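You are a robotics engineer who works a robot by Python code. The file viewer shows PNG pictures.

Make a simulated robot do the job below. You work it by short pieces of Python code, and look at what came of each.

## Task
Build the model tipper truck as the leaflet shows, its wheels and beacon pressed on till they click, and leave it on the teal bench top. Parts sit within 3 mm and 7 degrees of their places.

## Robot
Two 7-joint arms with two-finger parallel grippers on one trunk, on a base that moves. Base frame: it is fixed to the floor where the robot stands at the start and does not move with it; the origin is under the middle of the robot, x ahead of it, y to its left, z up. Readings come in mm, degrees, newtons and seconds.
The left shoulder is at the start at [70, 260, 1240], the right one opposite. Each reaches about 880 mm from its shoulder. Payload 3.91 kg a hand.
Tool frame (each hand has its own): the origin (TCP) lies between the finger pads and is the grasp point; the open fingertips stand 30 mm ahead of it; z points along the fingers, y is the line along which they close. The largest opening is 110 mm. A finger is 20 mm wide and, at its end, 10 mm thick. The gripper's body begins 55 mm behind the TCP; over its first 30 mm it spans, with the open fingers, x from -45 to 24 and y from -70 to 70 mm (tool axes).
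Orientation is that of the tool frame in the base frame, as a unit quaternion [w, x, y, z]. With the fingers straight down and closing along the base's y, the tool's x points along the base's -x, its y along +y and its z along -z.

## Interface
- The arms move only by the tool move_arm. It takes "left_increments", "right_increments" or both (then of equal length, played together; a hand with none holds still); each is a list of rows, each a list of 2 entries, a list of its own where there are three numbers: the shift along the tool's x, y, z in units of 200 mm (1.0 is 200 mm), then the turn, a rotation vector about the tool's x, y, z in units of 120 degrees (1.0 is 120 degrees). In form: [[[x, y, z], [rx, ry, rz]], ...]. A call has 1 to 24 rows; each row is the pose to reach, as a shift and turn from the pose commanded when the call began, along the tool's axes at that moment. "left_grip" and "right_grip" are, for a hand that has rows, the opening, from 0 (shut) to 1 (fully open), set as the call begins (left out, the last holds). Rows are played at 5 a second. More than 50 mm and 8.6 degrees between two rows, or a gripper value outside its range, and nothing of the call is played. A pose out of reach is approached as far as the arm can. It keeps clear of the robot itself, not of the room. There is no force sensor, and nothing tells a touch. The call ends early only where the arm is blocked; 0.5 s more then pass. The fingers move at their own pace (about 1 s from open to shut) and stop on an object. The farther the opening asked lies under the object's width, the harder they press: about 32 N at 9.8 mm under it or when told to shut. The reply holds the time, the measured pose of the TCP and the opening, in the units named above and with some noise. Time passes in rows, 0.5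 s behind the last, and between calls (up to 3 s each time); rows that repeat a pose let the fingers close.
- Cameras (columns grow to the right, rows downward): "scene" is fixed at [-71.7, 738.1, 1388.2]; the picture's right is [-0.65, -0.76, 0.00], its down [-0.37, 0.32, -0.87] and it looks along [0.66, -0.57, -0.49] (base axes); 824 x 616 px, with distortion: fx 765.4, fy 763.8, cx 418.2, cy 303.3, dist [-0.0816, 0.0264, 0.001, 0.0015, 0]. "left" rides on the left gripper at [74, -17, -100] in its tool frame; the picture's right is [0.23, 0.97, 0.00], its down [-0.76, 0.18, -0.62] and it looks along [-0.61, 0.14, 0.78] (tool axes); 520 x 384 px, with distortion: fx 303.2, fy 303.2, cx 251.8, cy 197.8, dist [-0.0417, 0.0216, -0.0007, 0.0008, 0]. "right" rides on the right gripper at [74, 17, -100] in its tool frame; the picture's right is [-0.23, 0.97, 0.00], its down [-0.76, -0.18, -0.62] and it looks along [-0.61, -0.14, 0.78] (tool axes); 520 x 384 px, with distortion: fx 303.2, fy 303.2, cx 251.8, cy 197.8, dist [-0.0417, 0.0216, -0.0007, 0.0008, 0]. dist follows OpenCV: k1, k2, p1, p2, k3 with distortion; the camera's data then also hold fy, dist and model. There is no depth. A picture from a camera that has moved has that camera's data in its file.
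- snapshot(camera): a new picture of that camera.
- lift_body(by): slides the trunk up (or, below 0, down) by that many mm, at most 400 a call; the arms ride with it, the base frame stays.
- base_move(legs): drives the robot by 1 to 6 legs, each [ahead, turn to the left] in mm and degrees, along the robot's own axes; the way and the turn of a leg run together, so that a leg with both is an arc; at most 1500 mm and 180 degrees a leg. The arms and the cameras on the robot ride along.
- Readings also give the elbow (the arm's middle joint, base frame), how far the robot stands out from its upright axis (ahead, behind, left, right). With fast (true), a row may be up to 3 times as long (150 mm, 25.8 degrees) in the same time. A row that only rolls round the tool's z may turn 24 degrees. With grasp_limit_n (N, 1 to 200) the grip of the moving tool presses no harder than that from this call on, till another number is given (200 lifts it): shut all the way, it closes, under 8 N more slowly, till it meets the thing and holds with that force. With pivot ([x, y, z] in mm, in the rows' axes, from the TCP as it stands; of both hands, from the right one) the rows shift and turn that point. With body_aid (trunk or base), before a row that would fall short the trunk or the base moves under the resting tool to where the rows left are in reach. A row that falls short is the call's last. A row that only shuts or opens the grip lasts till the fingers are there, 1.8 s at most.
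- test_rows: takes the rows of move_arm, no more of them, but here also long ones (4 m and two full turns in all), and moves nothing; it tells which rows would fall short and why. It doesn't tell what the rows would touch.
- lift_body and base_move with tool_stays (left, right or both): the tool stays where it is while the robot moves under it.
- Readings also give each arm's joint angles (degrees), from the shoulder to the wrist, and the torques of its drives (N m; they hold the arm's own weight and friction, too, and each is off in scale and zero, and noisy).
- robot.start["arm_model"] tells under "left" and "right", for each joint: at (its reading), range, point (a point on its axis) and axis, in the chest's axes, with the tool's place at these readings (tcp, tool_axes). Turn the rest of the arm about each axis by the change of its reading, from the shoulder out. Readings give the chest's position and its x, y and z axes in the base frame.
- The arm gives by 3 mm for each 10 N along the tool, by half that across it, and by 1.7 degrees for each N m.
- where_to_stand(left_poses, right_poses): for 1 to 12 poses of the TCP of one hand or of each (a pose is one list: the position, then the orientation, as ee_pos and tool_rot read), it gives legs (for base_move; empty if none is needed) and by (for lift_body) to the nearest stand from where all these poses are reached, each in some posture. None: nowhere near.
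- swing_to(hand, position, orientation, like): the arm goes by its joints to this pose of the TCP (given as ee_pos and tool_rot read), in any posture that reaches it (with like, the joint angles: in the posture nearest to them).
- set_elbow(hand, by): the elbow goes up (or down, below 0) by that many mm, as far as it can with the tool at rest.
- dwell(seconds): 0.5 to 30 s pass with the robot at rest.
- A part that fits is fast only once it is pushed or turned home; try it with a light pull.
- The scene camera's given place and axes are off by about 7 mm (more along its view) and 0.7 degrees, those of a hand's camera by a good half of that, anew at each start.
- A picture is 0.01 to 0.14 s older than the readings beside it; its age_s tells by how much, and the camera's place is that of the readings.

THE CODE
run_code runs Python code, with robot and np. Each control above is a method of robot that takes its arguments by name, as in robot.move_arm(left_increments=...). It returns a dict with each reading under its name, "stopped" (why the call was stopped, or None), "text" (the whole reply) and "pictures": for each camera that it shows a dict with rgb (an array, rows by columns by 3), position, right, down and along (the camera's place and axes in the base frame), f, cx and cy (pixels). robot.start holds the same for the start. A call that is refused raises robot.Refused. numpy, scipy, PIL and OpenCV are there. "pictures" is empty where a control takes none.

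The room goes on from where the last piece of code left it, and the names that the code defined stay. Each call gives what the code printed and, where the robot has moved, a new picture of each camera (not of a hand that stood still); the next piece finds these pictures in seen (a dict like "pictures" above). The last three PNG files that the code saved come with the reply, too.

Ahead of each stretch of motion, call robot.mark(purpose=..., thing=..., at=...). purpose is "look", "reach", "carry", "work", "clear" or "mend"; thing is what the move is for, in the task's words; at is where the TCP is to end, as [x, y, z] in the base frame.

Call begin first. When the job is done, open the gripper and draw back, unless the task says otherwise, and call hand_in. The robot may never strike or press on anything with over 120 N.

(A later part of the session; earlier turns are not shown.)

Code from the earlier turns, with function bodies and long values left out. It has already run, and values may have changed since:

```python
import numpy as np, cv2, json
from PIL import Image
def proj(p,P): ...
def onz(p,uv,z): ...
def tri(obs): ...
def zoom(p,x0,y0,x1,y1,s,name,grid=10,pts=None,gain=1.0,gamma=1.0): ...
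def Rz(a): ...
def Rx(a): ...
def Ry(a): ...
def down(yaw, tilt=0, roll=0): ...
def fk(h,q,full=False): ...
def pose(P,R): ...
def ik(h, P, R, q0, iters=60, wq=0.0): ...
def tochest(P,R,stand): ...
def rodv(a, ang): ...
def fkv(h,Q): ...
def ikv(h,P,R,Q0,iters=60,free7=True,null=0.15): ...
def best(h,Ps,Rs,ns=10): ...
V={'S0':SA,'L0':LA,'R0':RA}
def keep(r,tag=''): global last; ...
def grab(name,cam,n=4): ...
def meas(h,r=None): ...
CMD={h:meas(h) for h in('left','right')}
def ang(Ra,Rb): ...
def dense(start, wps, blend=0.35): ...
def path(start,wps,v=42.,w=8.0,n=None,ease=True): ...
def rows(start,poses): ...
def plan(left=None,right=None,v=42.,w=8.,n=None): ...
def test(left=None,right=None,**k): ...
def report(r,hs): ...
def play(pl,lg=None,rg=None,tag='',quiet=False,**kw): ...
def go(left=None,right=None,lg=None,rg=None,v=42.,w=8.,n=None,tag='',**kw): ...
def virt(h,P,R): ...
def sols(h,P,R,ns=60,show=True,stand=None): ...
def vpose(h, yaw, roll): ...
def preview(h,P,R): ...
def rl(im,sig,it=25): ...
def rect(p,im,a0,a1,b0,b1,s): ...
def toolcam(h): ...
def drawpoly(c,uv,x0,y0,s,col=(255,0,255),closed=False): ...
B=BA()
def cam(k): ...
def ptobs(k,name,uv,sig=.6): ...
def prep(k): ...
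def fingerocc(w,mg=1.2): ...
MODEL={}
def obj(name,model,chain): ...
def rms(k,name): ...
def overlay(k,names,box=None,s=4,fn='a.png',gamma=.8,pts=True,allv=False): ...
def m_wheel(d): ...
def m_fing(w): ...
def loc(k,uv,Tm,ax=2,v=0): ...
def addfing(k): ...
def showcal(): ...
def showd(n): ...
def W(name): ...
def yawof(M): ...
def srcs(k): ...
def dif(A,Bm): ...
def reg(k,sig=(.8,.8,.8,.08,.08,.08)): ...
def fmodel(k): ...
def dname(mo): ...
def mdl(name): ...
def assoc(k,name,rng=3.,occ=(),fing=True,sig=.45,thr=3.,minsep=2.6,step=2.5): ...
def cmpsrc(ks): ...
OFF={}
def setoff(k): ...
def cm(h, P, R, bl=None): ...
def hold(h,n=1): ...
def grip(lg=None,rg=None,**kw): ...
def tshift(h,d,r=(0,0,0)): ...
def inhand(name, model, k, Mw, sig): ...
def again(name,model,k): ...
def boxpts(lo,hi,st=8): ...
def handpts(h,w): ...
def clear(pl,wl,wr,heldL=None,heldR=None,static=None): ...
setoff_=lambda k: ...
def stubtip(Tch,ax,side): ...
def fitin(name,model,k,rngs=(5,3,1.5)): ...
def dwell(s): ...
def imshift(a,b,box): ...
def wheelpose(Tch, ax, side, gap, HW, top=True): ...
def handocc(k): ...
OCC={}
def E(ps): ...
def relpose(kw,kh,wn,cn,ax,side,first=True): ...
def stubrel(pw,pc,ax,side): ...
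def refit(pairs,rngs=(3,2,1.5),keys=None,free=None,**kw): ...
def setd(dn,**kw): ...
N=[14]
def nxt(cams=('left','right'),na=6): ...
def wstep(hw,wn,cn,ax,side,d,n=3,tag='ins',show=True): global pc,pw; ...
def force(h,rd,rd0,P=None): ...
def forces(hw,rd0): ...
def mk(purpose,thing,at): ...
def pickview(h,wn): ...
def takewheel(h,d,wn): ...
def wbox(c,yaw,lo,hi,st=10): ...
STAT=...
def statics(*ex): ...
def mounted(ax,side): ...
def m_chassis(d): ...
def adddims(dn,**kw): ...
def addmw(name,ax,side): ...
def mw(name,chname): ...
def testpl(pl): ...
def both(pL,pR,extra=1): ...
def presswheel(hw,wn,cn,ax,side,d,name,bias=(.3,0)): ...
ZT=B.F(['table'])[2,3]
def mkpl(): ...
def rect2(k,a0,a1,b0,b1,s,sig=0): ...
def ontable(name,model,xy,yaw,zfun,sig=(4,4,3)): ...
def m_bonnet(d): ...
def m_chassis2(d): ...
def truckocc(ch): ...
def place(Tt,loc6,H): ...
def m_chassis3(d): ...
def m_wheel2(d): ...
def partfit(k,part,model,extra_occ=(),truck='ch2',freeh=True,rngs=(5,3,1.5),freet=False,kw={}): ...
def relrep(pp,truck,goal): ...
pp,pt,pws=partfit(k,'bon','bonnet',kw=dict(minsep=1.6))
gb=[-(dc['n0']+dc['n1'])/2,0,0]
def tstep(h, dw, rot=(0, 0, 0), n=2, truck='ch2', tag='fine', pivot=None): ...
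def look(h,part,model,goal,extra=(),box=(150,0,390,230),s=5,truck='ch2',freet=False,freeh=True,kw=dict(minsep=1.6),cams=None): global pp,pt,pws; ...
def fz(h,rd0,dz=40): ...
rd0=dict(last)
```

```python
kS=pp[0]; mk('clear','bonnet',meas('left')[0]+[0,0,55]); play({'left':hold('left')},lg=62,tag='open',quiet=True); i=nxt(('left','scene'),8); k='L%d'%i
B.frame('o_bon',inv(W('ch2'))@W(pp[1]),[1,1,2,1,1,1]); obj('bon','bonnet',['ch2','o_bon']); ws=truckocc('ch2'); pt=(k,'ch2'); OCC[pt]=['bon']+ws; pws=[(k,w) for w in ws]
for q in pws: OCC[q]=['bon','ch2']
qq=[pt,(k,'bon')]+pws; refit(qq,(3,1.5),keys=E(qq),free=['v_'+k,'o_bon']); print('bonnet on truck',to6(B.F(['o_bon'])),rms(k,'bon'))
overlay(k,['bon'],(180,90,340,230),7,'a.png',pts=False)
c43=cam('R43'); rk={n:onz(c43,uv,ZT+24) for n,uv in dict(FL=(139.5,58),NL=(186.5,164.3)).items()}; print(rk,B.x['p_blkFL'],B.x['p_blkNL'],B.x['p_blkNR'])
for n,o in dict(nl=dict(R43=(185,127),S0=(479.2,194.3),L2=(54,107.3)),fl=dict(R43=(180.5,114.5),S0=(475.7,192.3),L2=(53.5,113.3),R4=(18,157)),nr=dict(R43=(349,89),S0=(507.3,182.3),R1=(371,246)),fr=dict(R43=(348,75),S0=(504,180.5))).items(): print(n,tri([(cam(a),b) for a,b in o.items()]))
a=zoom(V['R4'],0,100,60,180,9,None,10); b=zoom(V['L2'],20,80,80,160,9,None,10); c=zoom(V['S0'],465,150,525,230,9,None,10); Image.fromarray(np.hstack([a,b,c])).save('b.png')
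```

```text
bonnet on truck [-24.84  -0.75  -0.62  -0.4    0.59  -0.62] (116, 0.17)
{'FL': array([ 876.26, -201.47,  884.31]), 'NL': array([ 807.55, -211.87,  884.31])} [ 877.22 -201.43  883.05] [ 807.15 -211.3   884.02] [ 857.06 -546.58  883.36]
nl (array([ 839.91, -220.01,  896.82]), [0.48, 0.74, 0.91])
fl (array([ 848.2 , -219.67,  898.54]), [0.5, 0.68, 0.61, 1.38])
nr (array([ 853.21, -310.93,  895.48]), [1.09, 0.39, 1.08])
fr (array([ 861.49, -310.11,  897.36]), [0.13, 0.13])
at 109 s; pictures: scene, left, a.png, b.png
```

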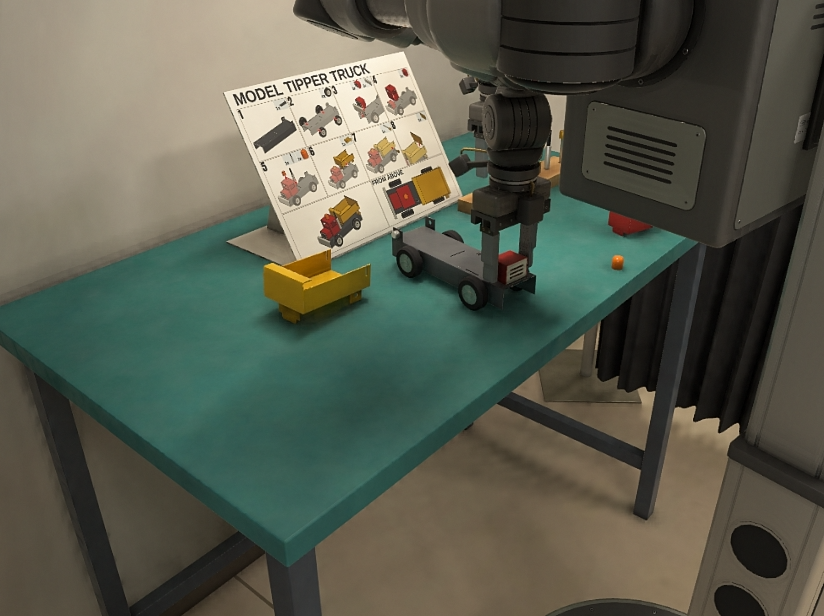

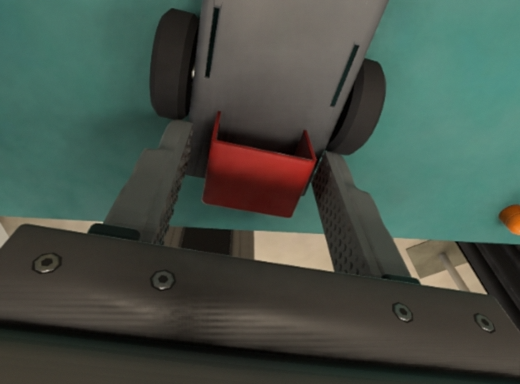

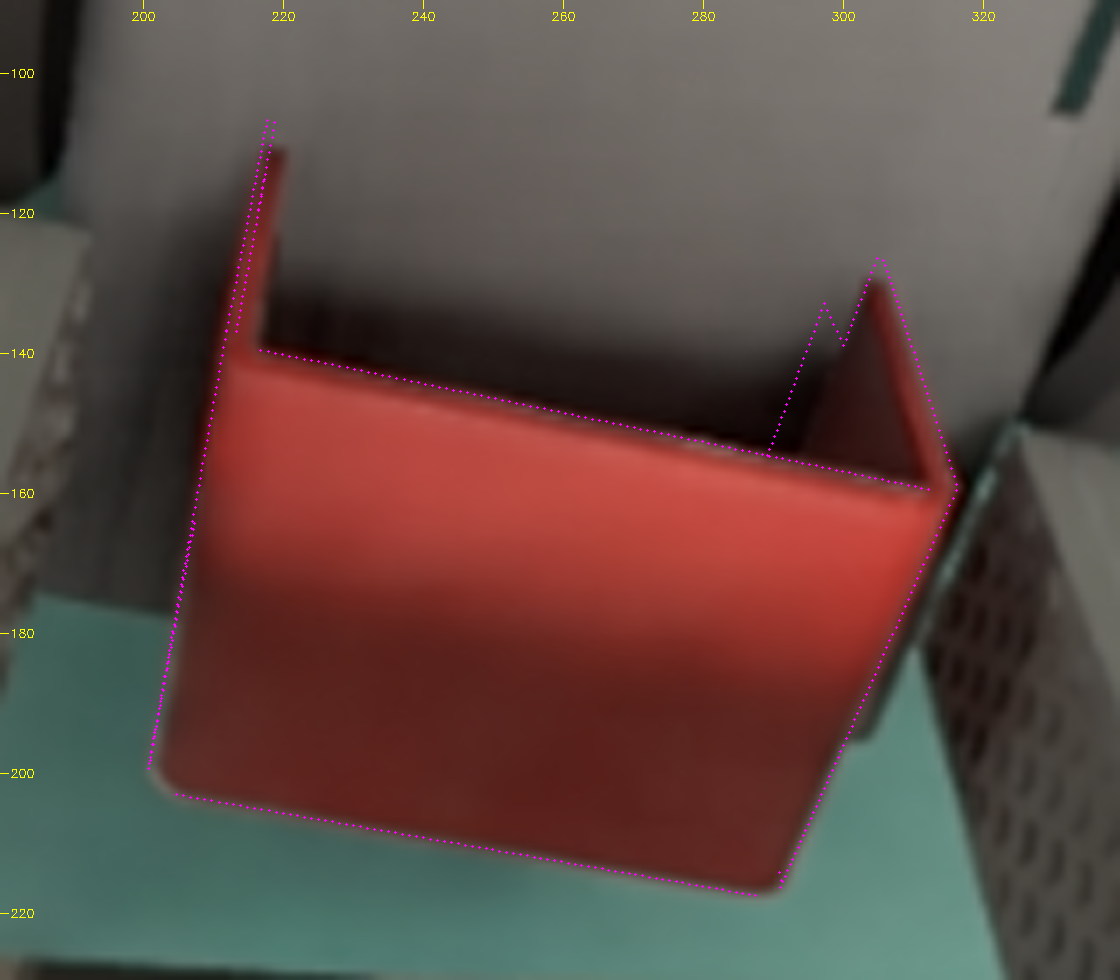

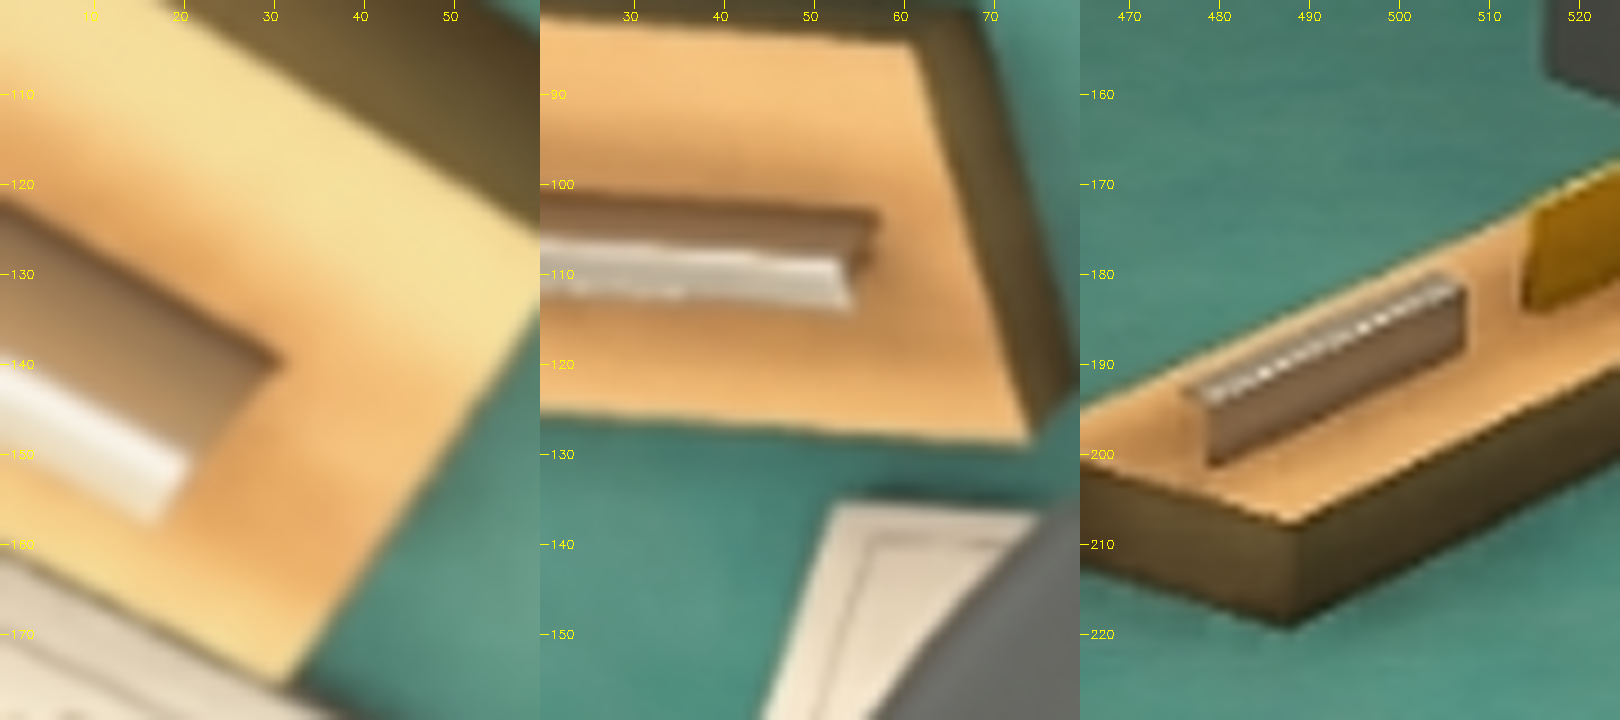

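```python
import inspect
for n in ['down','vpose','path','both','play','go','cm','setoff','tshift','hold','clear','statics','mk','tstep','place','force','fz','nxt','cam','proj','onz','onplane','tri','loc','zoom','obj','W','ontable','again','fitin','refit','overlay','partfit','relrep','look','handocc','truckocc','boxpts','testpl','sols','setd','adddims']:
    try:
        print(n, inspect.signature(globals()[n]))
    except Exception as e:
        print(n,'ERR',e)
print(CMD, OFF)
print(meas('left'),meas('right'))
print(list(V.keys()))
print(list(B.F.keys()))
print(list(MODEL.keys()))
print({k:(np.array(v).shape) for k,v in STAT.items()})
```

```text
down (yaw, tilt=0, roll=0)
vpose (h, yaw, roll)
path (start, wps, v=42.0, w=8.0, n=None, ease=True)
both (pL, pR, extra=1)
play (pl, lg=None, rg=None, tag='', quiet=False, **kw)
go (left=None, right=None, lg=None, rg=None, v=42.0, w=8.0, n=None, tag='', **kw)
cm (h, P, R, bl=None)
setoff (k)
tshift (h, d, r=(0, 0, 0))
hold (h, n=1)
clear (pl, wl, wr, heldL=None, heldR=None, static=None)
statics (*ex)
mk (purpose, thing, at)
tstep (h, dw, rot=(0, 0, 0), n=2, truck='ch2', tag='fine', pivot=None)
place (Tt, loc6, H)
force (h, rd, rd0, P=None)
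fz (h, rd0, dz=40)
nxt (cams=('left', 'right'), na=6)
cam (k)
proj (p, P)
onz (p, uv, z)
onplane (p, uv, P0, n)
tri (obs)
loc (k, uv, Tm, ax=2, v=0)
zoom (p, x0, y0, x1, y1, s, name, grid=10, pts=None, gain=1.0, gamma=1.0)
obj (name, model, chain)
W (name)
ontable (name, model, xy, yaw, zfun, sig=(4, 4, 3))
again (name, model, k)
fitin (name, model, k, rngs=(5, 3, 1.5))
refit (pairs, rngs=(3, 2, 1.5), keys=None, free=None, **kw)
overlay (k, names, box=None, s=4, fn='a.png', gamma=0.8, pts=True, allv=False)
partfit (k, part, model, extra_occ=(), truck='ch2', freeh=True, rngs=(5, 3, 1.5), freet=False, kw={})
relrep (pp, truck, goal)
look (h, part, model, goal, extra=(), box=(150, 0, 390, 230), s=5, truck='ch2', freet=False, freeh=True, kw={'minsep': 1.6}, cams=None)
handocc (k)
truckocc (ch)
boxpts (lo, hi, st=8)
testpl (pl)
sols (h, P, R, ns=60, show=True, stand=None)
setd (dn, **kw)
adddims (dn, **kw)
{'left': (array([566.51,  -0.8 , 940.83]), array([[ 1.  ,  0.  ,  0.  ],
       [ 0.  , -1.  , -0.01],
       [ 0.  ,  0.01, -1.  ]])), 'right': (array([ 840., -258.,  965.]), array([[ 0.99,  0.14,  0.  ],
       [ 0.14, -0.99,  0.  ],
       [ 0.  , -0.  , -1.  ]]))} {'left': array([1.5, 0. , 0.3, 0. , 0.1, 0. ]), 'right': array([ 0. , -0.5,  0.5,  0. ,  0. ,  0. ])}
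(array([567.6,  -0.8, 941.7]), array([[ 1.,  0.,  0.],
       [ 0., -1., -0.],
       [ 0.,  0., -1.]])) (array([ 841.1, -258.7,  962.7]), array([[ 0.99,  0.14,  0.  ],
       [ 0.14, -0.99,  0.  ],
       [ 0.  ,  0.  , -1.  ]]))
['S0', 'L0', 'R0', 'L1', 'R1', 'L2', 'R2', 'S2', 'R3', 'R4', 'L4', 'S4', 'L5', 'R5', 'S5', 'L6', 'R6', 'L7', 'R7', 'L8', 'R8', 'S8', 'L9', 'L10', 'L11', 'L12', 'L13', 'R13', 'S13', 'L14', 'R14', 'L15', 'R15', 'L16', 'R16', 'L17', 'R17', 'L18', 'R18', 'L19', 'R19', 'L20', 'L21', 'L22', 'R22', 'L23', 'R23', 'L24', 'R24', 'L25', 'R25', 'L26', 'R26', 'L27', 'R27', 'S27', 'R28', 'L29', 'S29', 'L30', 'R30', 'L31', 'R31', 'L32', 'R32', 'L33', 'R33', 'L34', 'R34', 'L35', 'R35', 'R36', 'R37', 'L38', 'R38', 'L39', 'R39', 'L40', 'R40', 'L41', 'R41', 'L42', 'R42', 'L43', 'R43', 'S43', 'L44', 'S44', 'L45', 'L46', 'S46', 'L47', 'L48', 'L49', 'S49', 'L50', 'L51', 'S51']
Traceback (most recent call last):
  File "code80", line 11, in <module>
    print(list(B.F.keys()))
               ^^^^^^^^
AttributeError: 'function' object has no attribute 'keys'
at 109 s; pictures: none, as the robot has not moved
```

```python
print(type(srcs), (list(srcs.keys()) if isinstance(srcs,dict) else len(srcs)))
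import os
print(os.getcwd(), os.listdir('.'))
for n in ['M','B']:
    print(n,[a for a in dir(globals()[n]) if not a.startswith('_')])
print(list(MODEL.keys()))
print({k:(np.array(v).shape) for k,v in STAT.items()})
```

```text
Traceback (most recent call last):
  File "code81", line 2, in <module>
    print(type(srcs), (list(srcs.keys()) if isinstance(srcs,dict) else len(srcs)))
                                                                       ~~~^^^^^^
TypeError: object of type 'function' has no len()
at 109 s; pictures: none, as the robot has not moved
```

```python
import os
print(os.getcwd(), os.listdir('.'))
for n in ['M','B']:
    print(n,[a for a in dir(globals()[n]) if not a.startswith('_')])
print(list(MODEL.keys()))
print({k:(np.array(v).shape) for k,v in STAT.items()})
```

```text
(k)
/workdir/runs/start0 ['now.json', '.link', 'leaf.png', '.new', 'parts.png', 'edges.py', 'a.png', '.mark', 'c.png', '.shown', 'scene0.png', 'printed.txt', 'ba.py', '__pycache__', 'pics', 'b.png']
M ['bend', 'box', 'circ', 'cyl', 'face', 'line', 'poly', 'solid']
B ['F', 'T0', 'add', 'cov', 'd', 'dims', 'frame', 'idx', 'mu', 'names', 'obs', 'par', 'sd', 'sg', 'solve', 'x']
['chassis', 'wheel', 'fing', 'fing72.1', 'fing91.9', 'fing69.8', 'fing48.3', 'bonnet']
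{'tipper': (544, 3), 'cab': (238, 3), 'rack': (642, 3), 'rackparts': (298, 3), 'beacon': (26, 3), 'bonnet': (132, 3), 'leaf': (1200, 3), 'truck': (2098, 3)}
at 109 s; pictures: none, as the robot has not moved
```

```python
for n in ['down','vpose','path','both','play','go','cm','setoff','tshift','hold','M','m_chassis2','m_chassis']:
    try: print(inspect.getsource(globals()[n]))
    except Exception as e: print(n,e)
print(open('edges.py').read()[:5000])
print(B.d('d_chassis')); print(B.d('d_bonnet'))
```

```text
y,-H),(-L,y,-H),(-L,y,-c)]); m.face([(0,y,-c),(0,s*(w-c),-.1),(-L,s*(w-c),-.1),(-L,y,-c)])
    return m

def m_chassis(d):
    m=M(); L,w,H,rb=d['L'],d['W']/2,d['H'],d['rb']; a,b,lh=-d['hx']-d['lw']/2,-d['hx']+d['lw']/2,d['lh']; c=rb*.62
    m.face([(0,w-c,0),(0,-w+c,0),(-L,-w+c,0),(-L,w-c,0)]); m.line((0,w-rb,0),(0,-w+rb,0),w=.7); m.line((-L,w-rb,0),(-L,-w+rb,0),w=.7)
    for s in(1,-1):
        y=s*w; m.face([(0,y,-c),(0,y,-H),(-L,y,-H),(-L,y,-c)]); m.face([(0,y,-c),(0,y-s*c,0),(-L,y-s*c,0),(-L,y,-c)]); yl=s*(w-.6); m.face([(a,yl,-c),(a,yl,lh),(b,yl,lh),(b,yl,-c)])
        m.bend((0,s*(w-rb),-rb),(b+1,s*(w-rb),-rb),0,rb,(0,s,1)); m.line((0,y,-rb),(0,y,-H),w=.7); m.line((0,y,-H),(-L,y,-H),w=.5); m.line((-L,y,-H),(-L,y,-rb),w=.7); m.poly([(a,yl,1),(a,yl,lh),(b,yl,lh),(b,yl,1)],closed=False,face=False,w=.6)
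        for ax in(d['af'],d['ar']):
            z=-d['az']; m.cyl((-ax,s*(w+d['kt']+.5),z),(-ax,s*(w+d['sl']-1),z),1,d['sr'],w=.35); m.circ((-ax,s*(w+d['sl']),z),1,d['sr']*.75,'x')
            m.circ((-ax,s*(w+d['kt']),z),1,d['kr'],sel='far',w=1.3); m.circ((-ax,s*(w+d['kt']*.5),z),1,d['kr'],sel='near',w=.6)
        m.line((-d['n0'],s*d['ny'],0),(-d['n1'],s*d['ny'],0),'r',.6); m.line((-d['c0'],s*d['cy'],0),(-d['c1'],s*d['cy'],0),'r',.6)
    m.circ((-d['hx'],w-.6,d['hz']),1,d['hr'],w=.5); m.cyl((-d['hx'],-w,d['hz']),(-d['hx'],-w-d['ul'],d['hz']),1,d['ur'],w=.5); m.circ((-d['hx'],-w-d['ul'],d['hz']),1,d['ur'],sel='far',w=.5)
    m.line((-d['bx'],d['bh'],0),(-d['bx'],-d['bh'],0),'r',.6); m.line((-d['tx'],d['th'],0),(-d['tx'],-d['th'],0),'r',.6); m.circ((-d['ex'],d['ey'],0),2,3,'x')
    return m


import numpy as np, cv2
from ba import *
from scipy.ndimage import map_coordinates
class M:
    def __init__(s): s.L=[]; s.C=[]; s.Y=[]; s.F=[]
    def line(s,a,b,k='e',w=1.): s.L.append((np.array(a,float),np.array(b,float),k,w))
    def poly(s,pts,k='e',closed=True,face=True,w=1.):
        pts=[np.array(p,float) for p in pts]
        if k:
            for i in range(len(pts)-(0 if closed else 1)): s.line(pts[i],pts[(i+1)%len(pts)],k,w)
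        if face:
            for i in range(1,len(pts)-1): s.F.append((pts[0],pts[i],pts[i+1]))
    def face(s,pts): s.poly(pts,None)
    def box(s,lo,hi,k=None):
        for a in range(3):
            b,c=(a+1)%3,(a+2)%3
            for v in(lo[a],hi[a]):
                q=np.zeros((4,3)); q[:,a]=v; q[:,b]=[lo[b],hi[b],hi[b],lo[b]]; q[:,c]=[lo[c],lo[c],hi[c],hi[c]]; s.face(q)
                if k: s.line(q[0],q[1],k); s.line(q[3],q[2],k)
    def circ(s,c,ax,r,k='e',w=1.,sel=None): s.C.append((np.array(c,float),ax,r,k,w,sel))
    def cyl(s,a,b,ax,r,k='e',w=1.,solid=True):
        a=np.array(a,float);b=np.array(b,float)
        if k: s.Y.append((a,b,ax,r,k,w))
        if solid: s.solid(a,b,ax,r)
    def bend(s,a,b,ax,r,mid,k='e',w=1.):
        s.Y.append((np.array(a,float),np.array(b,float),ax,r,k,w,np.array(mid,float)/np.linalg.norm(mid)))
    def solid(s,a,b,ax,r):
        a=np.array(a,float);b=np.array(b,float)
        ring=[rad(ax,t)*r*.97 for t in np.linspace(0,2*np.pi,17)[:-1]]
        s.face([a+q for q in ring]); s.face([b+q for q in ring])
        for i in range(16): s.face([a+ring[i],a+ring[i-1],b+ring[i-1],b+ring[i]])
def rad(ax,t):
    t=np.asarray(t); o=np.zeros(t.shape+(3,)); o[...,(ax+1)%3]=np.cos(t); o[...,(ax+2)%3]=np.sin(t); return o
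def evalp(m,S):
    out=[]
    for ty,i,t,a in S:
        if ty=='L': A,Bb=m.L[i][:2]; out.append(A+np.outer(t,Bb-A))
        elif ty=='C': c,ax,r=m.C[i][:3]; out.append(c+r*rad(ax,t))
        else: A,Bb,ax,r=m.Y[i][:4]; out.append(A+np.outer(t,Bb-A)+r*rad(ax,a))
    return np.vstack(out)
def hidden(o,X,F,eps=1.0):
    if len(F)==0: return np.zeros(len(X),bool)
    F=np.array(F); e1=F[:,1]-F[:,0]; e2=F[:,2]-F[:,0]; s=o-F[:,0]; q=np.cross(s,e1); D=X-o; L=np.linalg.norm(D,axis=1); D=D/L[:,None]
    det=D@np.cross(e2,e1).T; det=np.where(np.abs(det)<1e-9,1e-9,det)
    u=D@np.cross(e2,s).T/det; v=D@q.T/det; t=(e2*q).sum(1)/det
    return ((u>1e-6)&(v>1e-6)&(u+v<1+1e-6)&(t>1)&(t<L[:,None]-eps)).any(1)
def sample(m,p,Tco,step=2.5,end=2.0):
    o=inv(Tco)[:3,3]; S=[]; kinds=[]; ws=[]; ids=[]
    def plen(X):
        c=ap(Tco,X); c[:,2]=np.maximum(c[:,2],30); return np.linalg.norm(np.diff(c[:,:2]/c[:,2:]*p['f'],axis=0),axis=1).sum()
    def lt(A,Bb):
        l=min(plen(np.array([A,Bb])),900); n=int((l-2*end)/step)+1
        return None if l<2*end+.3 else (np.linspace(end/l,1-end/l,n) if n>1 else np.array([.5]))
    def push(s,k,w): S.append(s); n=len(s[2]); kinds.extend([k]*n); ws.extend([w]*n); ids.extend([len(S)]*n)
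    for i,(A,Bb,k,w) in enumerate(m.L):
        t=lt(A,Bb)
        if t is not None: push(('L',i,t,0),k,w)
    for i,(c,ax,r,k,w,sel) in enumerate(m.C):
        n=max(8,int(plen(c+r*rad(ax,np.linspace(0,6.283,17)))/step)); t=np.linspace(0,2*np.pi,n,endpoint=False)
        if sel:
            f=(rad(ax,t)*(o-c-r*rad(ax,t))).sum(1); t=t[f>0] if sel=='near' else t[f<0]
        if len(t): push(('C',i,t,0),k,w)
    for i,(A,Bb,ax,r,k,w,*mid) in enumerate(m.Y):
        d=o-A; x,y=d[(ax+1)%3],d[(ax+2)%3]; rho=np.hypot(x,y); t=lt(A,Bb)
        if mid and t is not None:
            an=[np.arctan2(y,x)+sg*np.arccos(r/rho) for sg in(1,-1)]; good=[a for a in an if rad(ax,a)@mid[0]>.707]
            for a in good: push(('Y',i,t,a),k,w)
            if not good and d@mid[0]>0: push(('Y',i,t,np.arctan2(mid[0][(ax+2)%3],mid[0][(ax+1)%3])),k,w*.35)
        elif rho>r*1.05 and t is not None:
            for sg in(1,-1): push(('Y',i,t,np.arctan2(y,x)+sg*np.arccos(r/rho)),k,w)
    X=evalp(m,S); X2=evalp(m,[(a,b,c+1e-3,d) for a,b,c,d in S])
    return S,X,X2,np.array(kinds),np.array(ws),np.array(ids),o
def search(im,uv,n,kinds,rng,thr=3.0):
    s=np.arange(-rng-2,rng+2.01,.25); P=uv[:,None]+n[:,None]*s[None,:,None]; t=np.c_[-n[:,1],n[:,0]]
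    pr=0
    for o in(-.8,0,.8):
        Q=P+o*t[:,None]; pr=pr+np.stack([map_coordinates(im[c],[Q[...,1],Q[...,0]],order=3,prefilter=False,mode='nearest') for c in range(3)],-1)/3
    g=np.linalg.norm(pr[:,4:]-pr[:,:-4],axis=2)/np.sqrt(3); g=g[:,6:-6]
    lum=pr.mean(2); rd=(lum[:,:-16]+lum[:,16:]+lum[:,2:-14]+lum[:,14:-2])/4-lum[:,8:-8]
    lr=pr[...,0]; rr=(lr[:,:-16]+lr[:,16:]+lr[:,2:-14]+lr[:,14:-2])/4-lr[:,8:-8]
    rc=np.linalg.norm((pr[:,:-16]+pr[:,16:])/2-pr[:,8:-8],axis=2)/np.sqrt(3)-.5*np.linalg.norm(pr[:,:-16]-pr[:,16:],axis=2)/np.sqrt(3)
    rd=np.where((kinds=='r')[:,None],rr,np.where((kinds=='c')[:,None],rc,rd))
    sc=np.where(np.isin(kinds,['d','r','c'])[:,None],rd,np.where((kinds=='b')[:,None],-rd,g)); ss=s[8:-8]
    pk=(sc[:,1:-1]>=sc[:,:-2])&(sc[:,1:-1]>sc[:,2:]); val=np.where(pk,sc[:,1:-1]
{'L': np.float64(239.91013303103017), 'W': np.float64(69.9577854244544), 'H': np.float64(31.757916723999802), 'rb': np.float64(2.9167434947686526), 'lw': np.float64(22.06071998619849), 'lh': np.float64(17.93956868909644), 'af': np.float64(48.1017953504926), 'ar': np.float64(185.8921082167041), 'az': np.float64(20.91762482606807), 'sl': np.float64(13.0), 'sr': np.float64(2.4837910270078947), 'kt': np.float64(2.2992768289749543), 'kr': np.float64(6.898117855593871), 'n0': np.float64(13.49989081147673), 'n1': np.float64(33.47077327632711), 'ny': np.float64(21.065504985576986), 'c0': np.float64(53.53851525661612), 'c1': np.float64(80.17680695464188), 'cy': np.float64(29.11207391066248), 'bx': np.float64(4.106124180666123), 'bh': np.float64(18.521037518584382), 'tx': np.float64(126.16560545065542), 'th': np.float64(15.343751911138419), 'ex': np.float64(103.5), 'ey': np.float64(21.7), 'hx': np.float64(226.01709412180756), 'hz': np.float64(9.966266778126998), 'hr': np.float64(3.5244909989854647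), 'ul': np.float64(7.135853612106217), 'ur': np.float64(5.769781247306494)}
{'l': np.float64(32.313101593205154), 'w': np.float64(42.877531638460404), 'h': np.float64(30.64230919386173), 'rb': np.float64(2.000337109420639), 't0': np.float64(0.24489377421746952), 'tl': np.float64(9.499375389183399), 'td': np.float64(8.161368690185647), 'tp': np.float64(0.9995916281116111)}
at 109 s; pictures: none, as the robot has not moved
```

View /workdir/runs/start0/leaf.png

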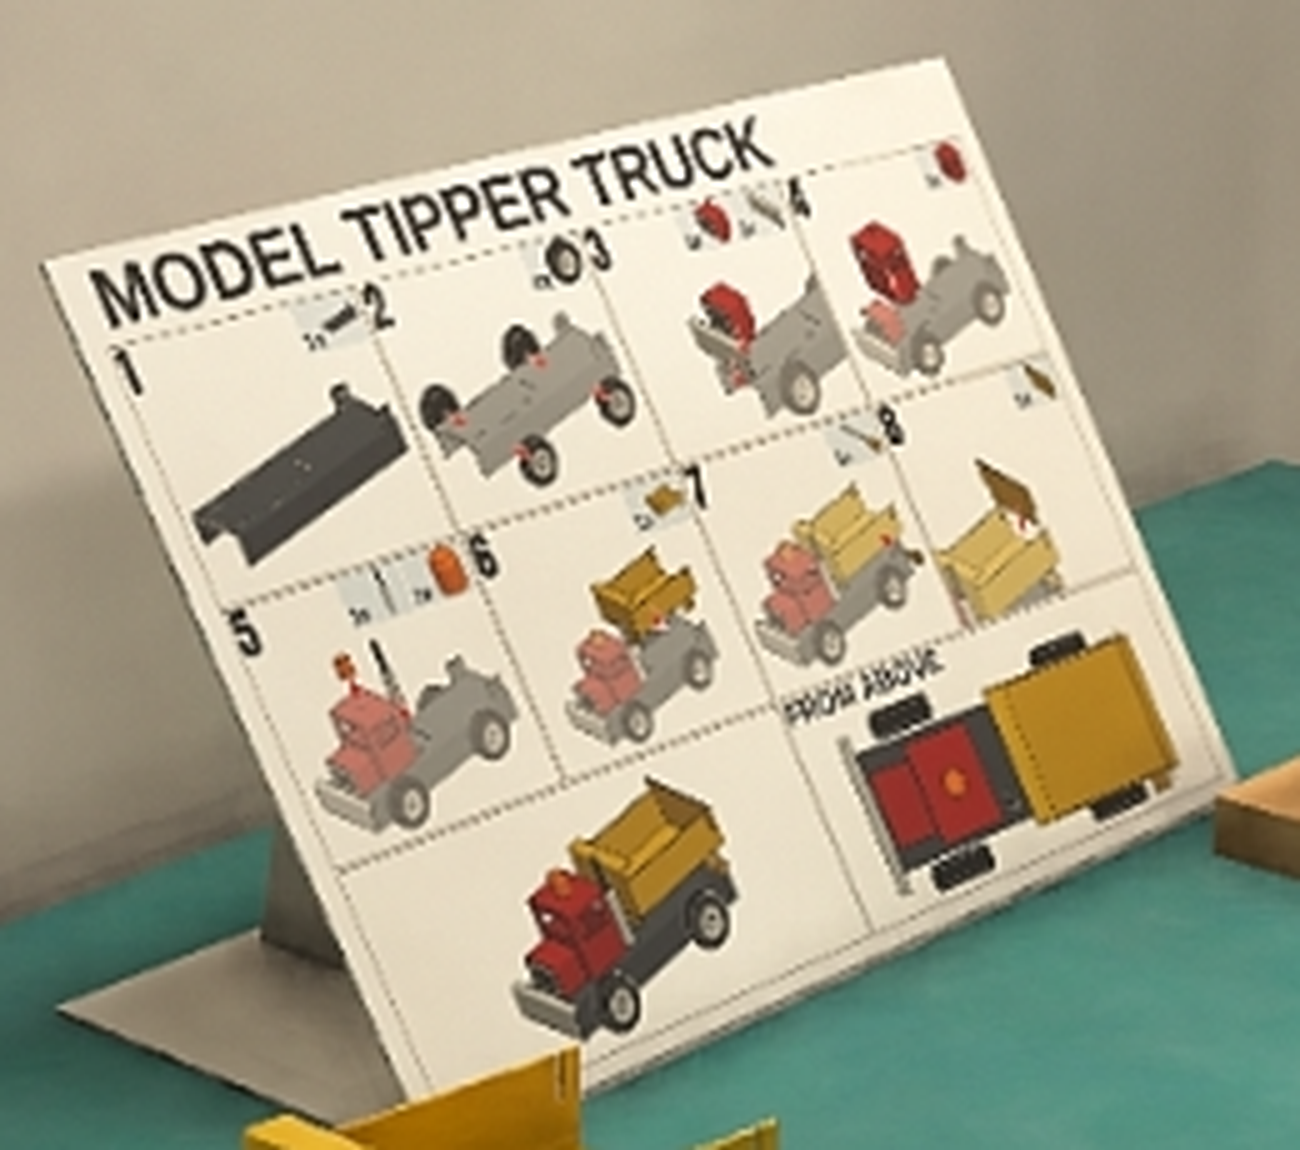

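```python
i=nxt(('left','right','scene'),8); print(i)
zoom(V['R%d'%i],0,0,520,384,3,'a.png',20,gamma=.8)
zoom(V['S%d'%i],200,150,824,616,2,'b.png',50)
zoom(V['L%d'%i],0,0,520,384,2,'c.png',50,gamma=.8)
```

```text
52
at 109 s; pictures: a.png, b.png, c.png
```

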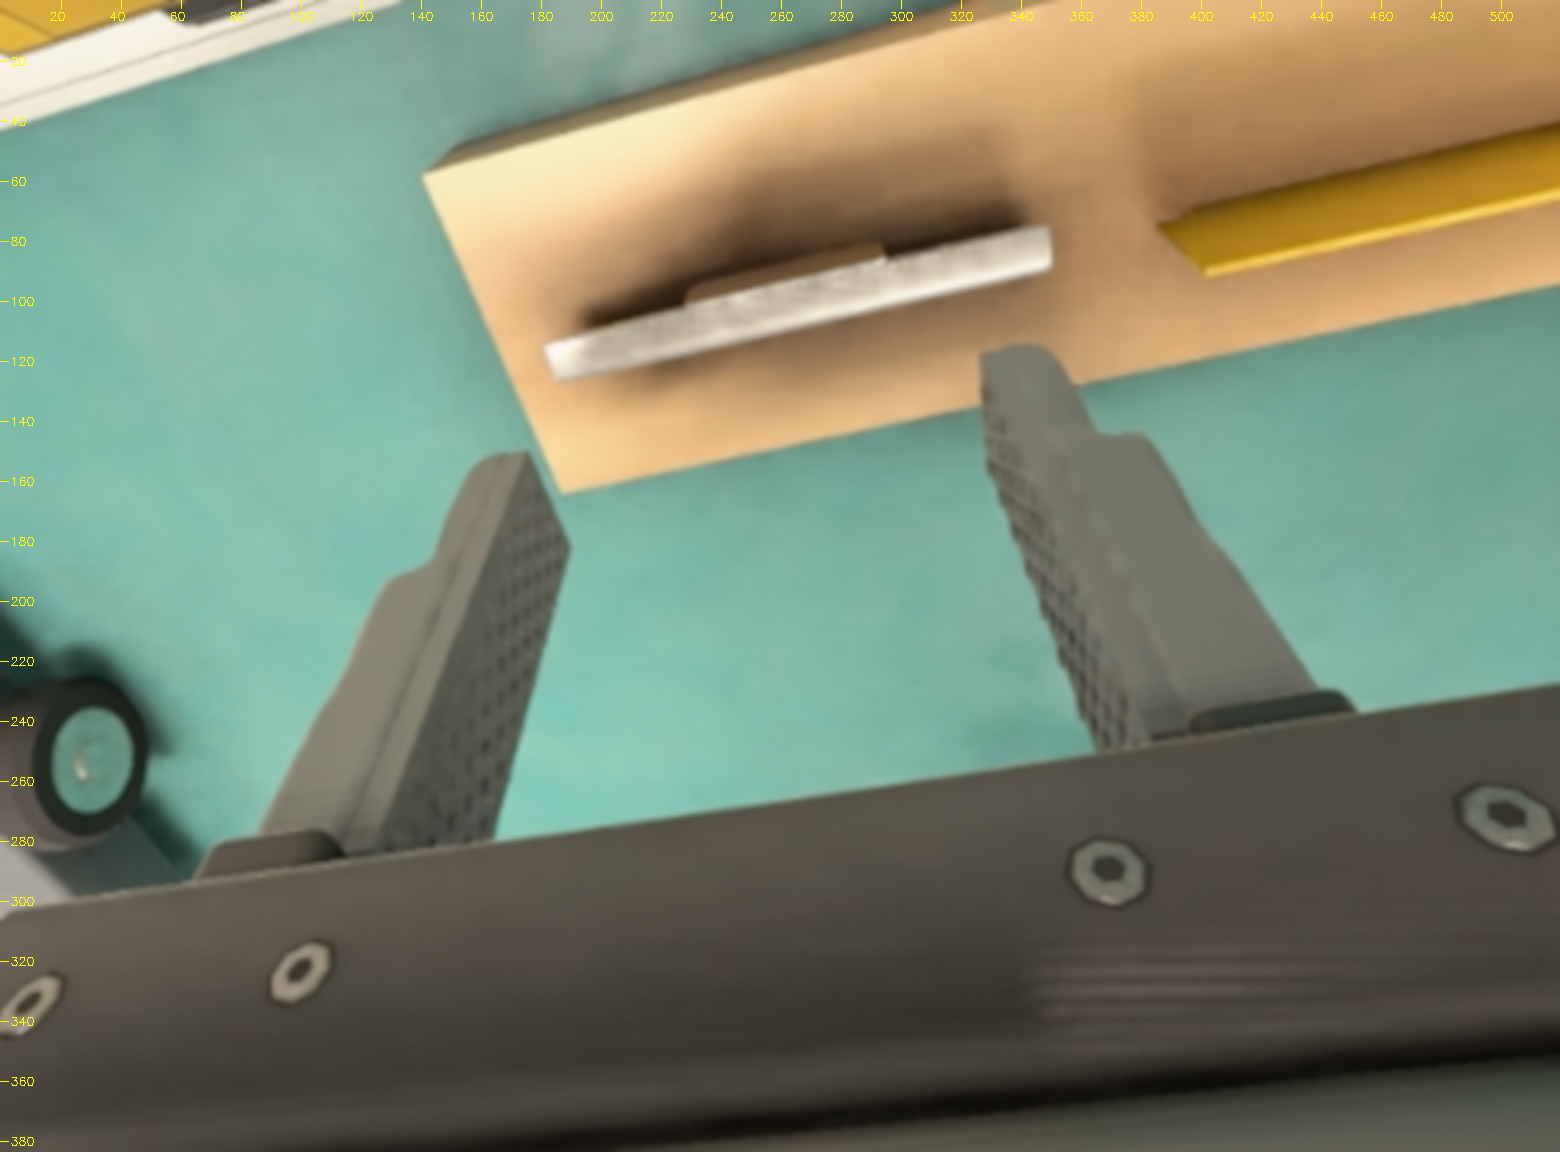

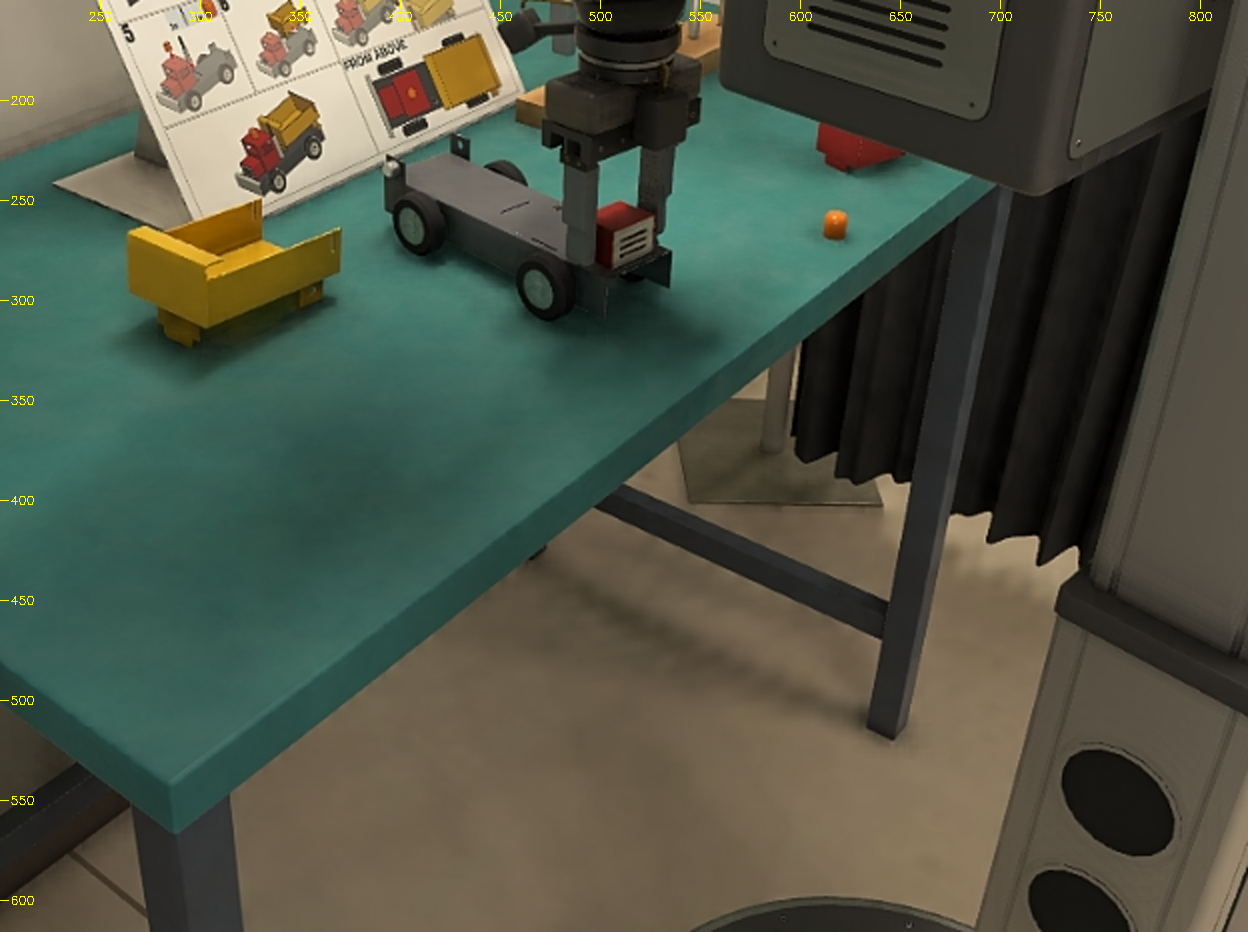

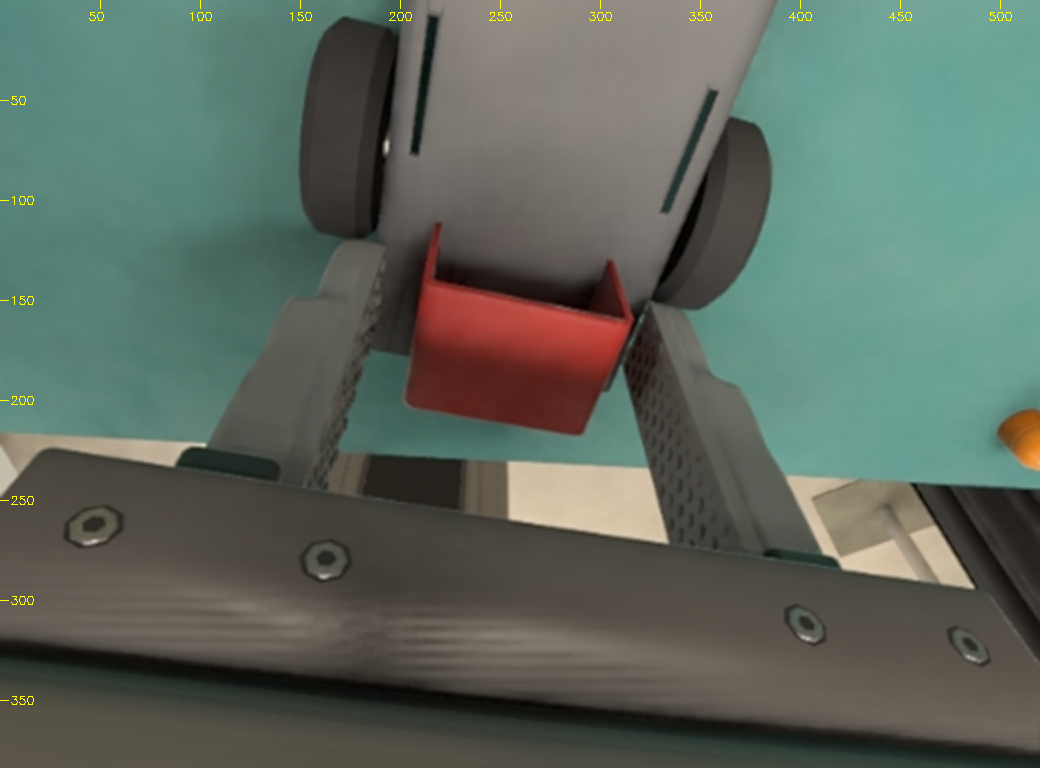

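```python
Pb=np.array([[851,-265,893.]])
tiles=[]
for k in V:
    try: p=cam(k)
    except Exception as e: continue
    c=(Pb[0]-p['position'])
    if c@p['along']<50: continue
    uv=proj(p,Pb)[0]; H_,W_=p['rgb'].shape[:2]
    if 0<uv[0]<W_ and 0<uv[1]<H_ and abs(c@p['right']/(c@p['along']))<1 and abs(c@p['down']/(c@p['along']))<1: print(k,uv,np.linalg.norm(c).round(),p['position'])
zoom(V['R52'],165,55,365,145,7,'a.png',10,gamma=.9)
```

```text
S0 [491.64 189.43] 1460.0 [ -82.23  738.05 1396.55]
L0 [ 28.84 240.7 ] 663.0 [ 381.6    27.64 1258.38]
R0 [409.01 269.66] 604.0 [ 373.77 -435.16 1222.67]
L1 [ 48.52 214.77] 703.0 [ 381.81   27.74 1327.81]
R1 [394.63 240.89] 645.0 [ 373.85 -435.58 1291.94]
L2 [ 24.41 106.91] 580.0 [ 603.66   26.79 1328.93]
R2 [404.68 139.04] 505.0 [ 594.76 -436.62 1292.71]
S2 [491.64 189.43] 1460.0 [ -82.23  738.05 1396.55]
S4 [491.64 189.43] 1460.0 [ -82.23  738.05 1396.55]
S5 [491.64 189.43] 1460.0 [ -82.23  738.05 1396.55]
S8 [491.64 189.43] 1460.0 [ -82.23  738.05 1396.55]
S13 [491.64 189.43] 1460.0 [ -82.23  738.05 1396.55]
S27 [491.64 189.43] 1460.0 [ -82.23  738.05 1396.55]
S29 [491.64 189.43] 1460.0 [ -82.23  738.05 1396.55]
R43 [261.15  98.98] 175.0 [ 913.26 -265.44 1056.73]
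S43 [491.64 189.43] 1460.0 [ -82.23  738.05 1396.55]
S44 [491.64 189.43] 1460.0 [ -82.23  738.05 1396.55]
S46 [491.64 189.43] 1460.0 [ -82.23  738.05 1396.55]
S49 [491.64 189.43] 1460.0 [ -82.23  738.05 1396.55]
S51 [491.64 189.43] 1460.0 [ -82.23  738.05 1396.55]
R52 [264.22  99.51] 176.0 [ 913.68 -263.77 1057.36]
S52 [491.64 189.43] 1460.0 [ -82.23  738.05 1396.55]
at 109 s; pictures: a.png
```

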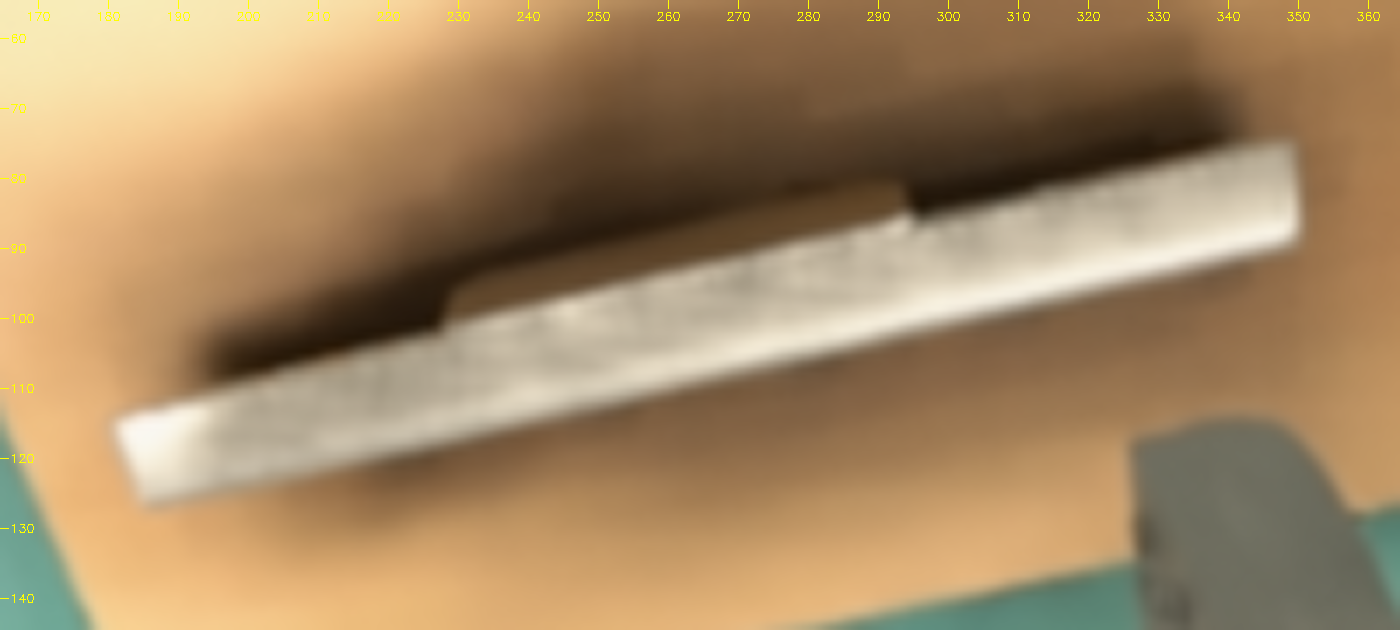

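```python
zoom(V['R2'],360,100,520,200,9,'a.png',10,gamma=.9)
zoom(V['S0'],450,110,600,225,9,'b.png',10,gamma=.8)
zoom(V['R0'],370,230,520,330,9,'c.png',10,gamma=.9)
```

```text
at 109 s; pictures: a.png, b.png, c.png
```

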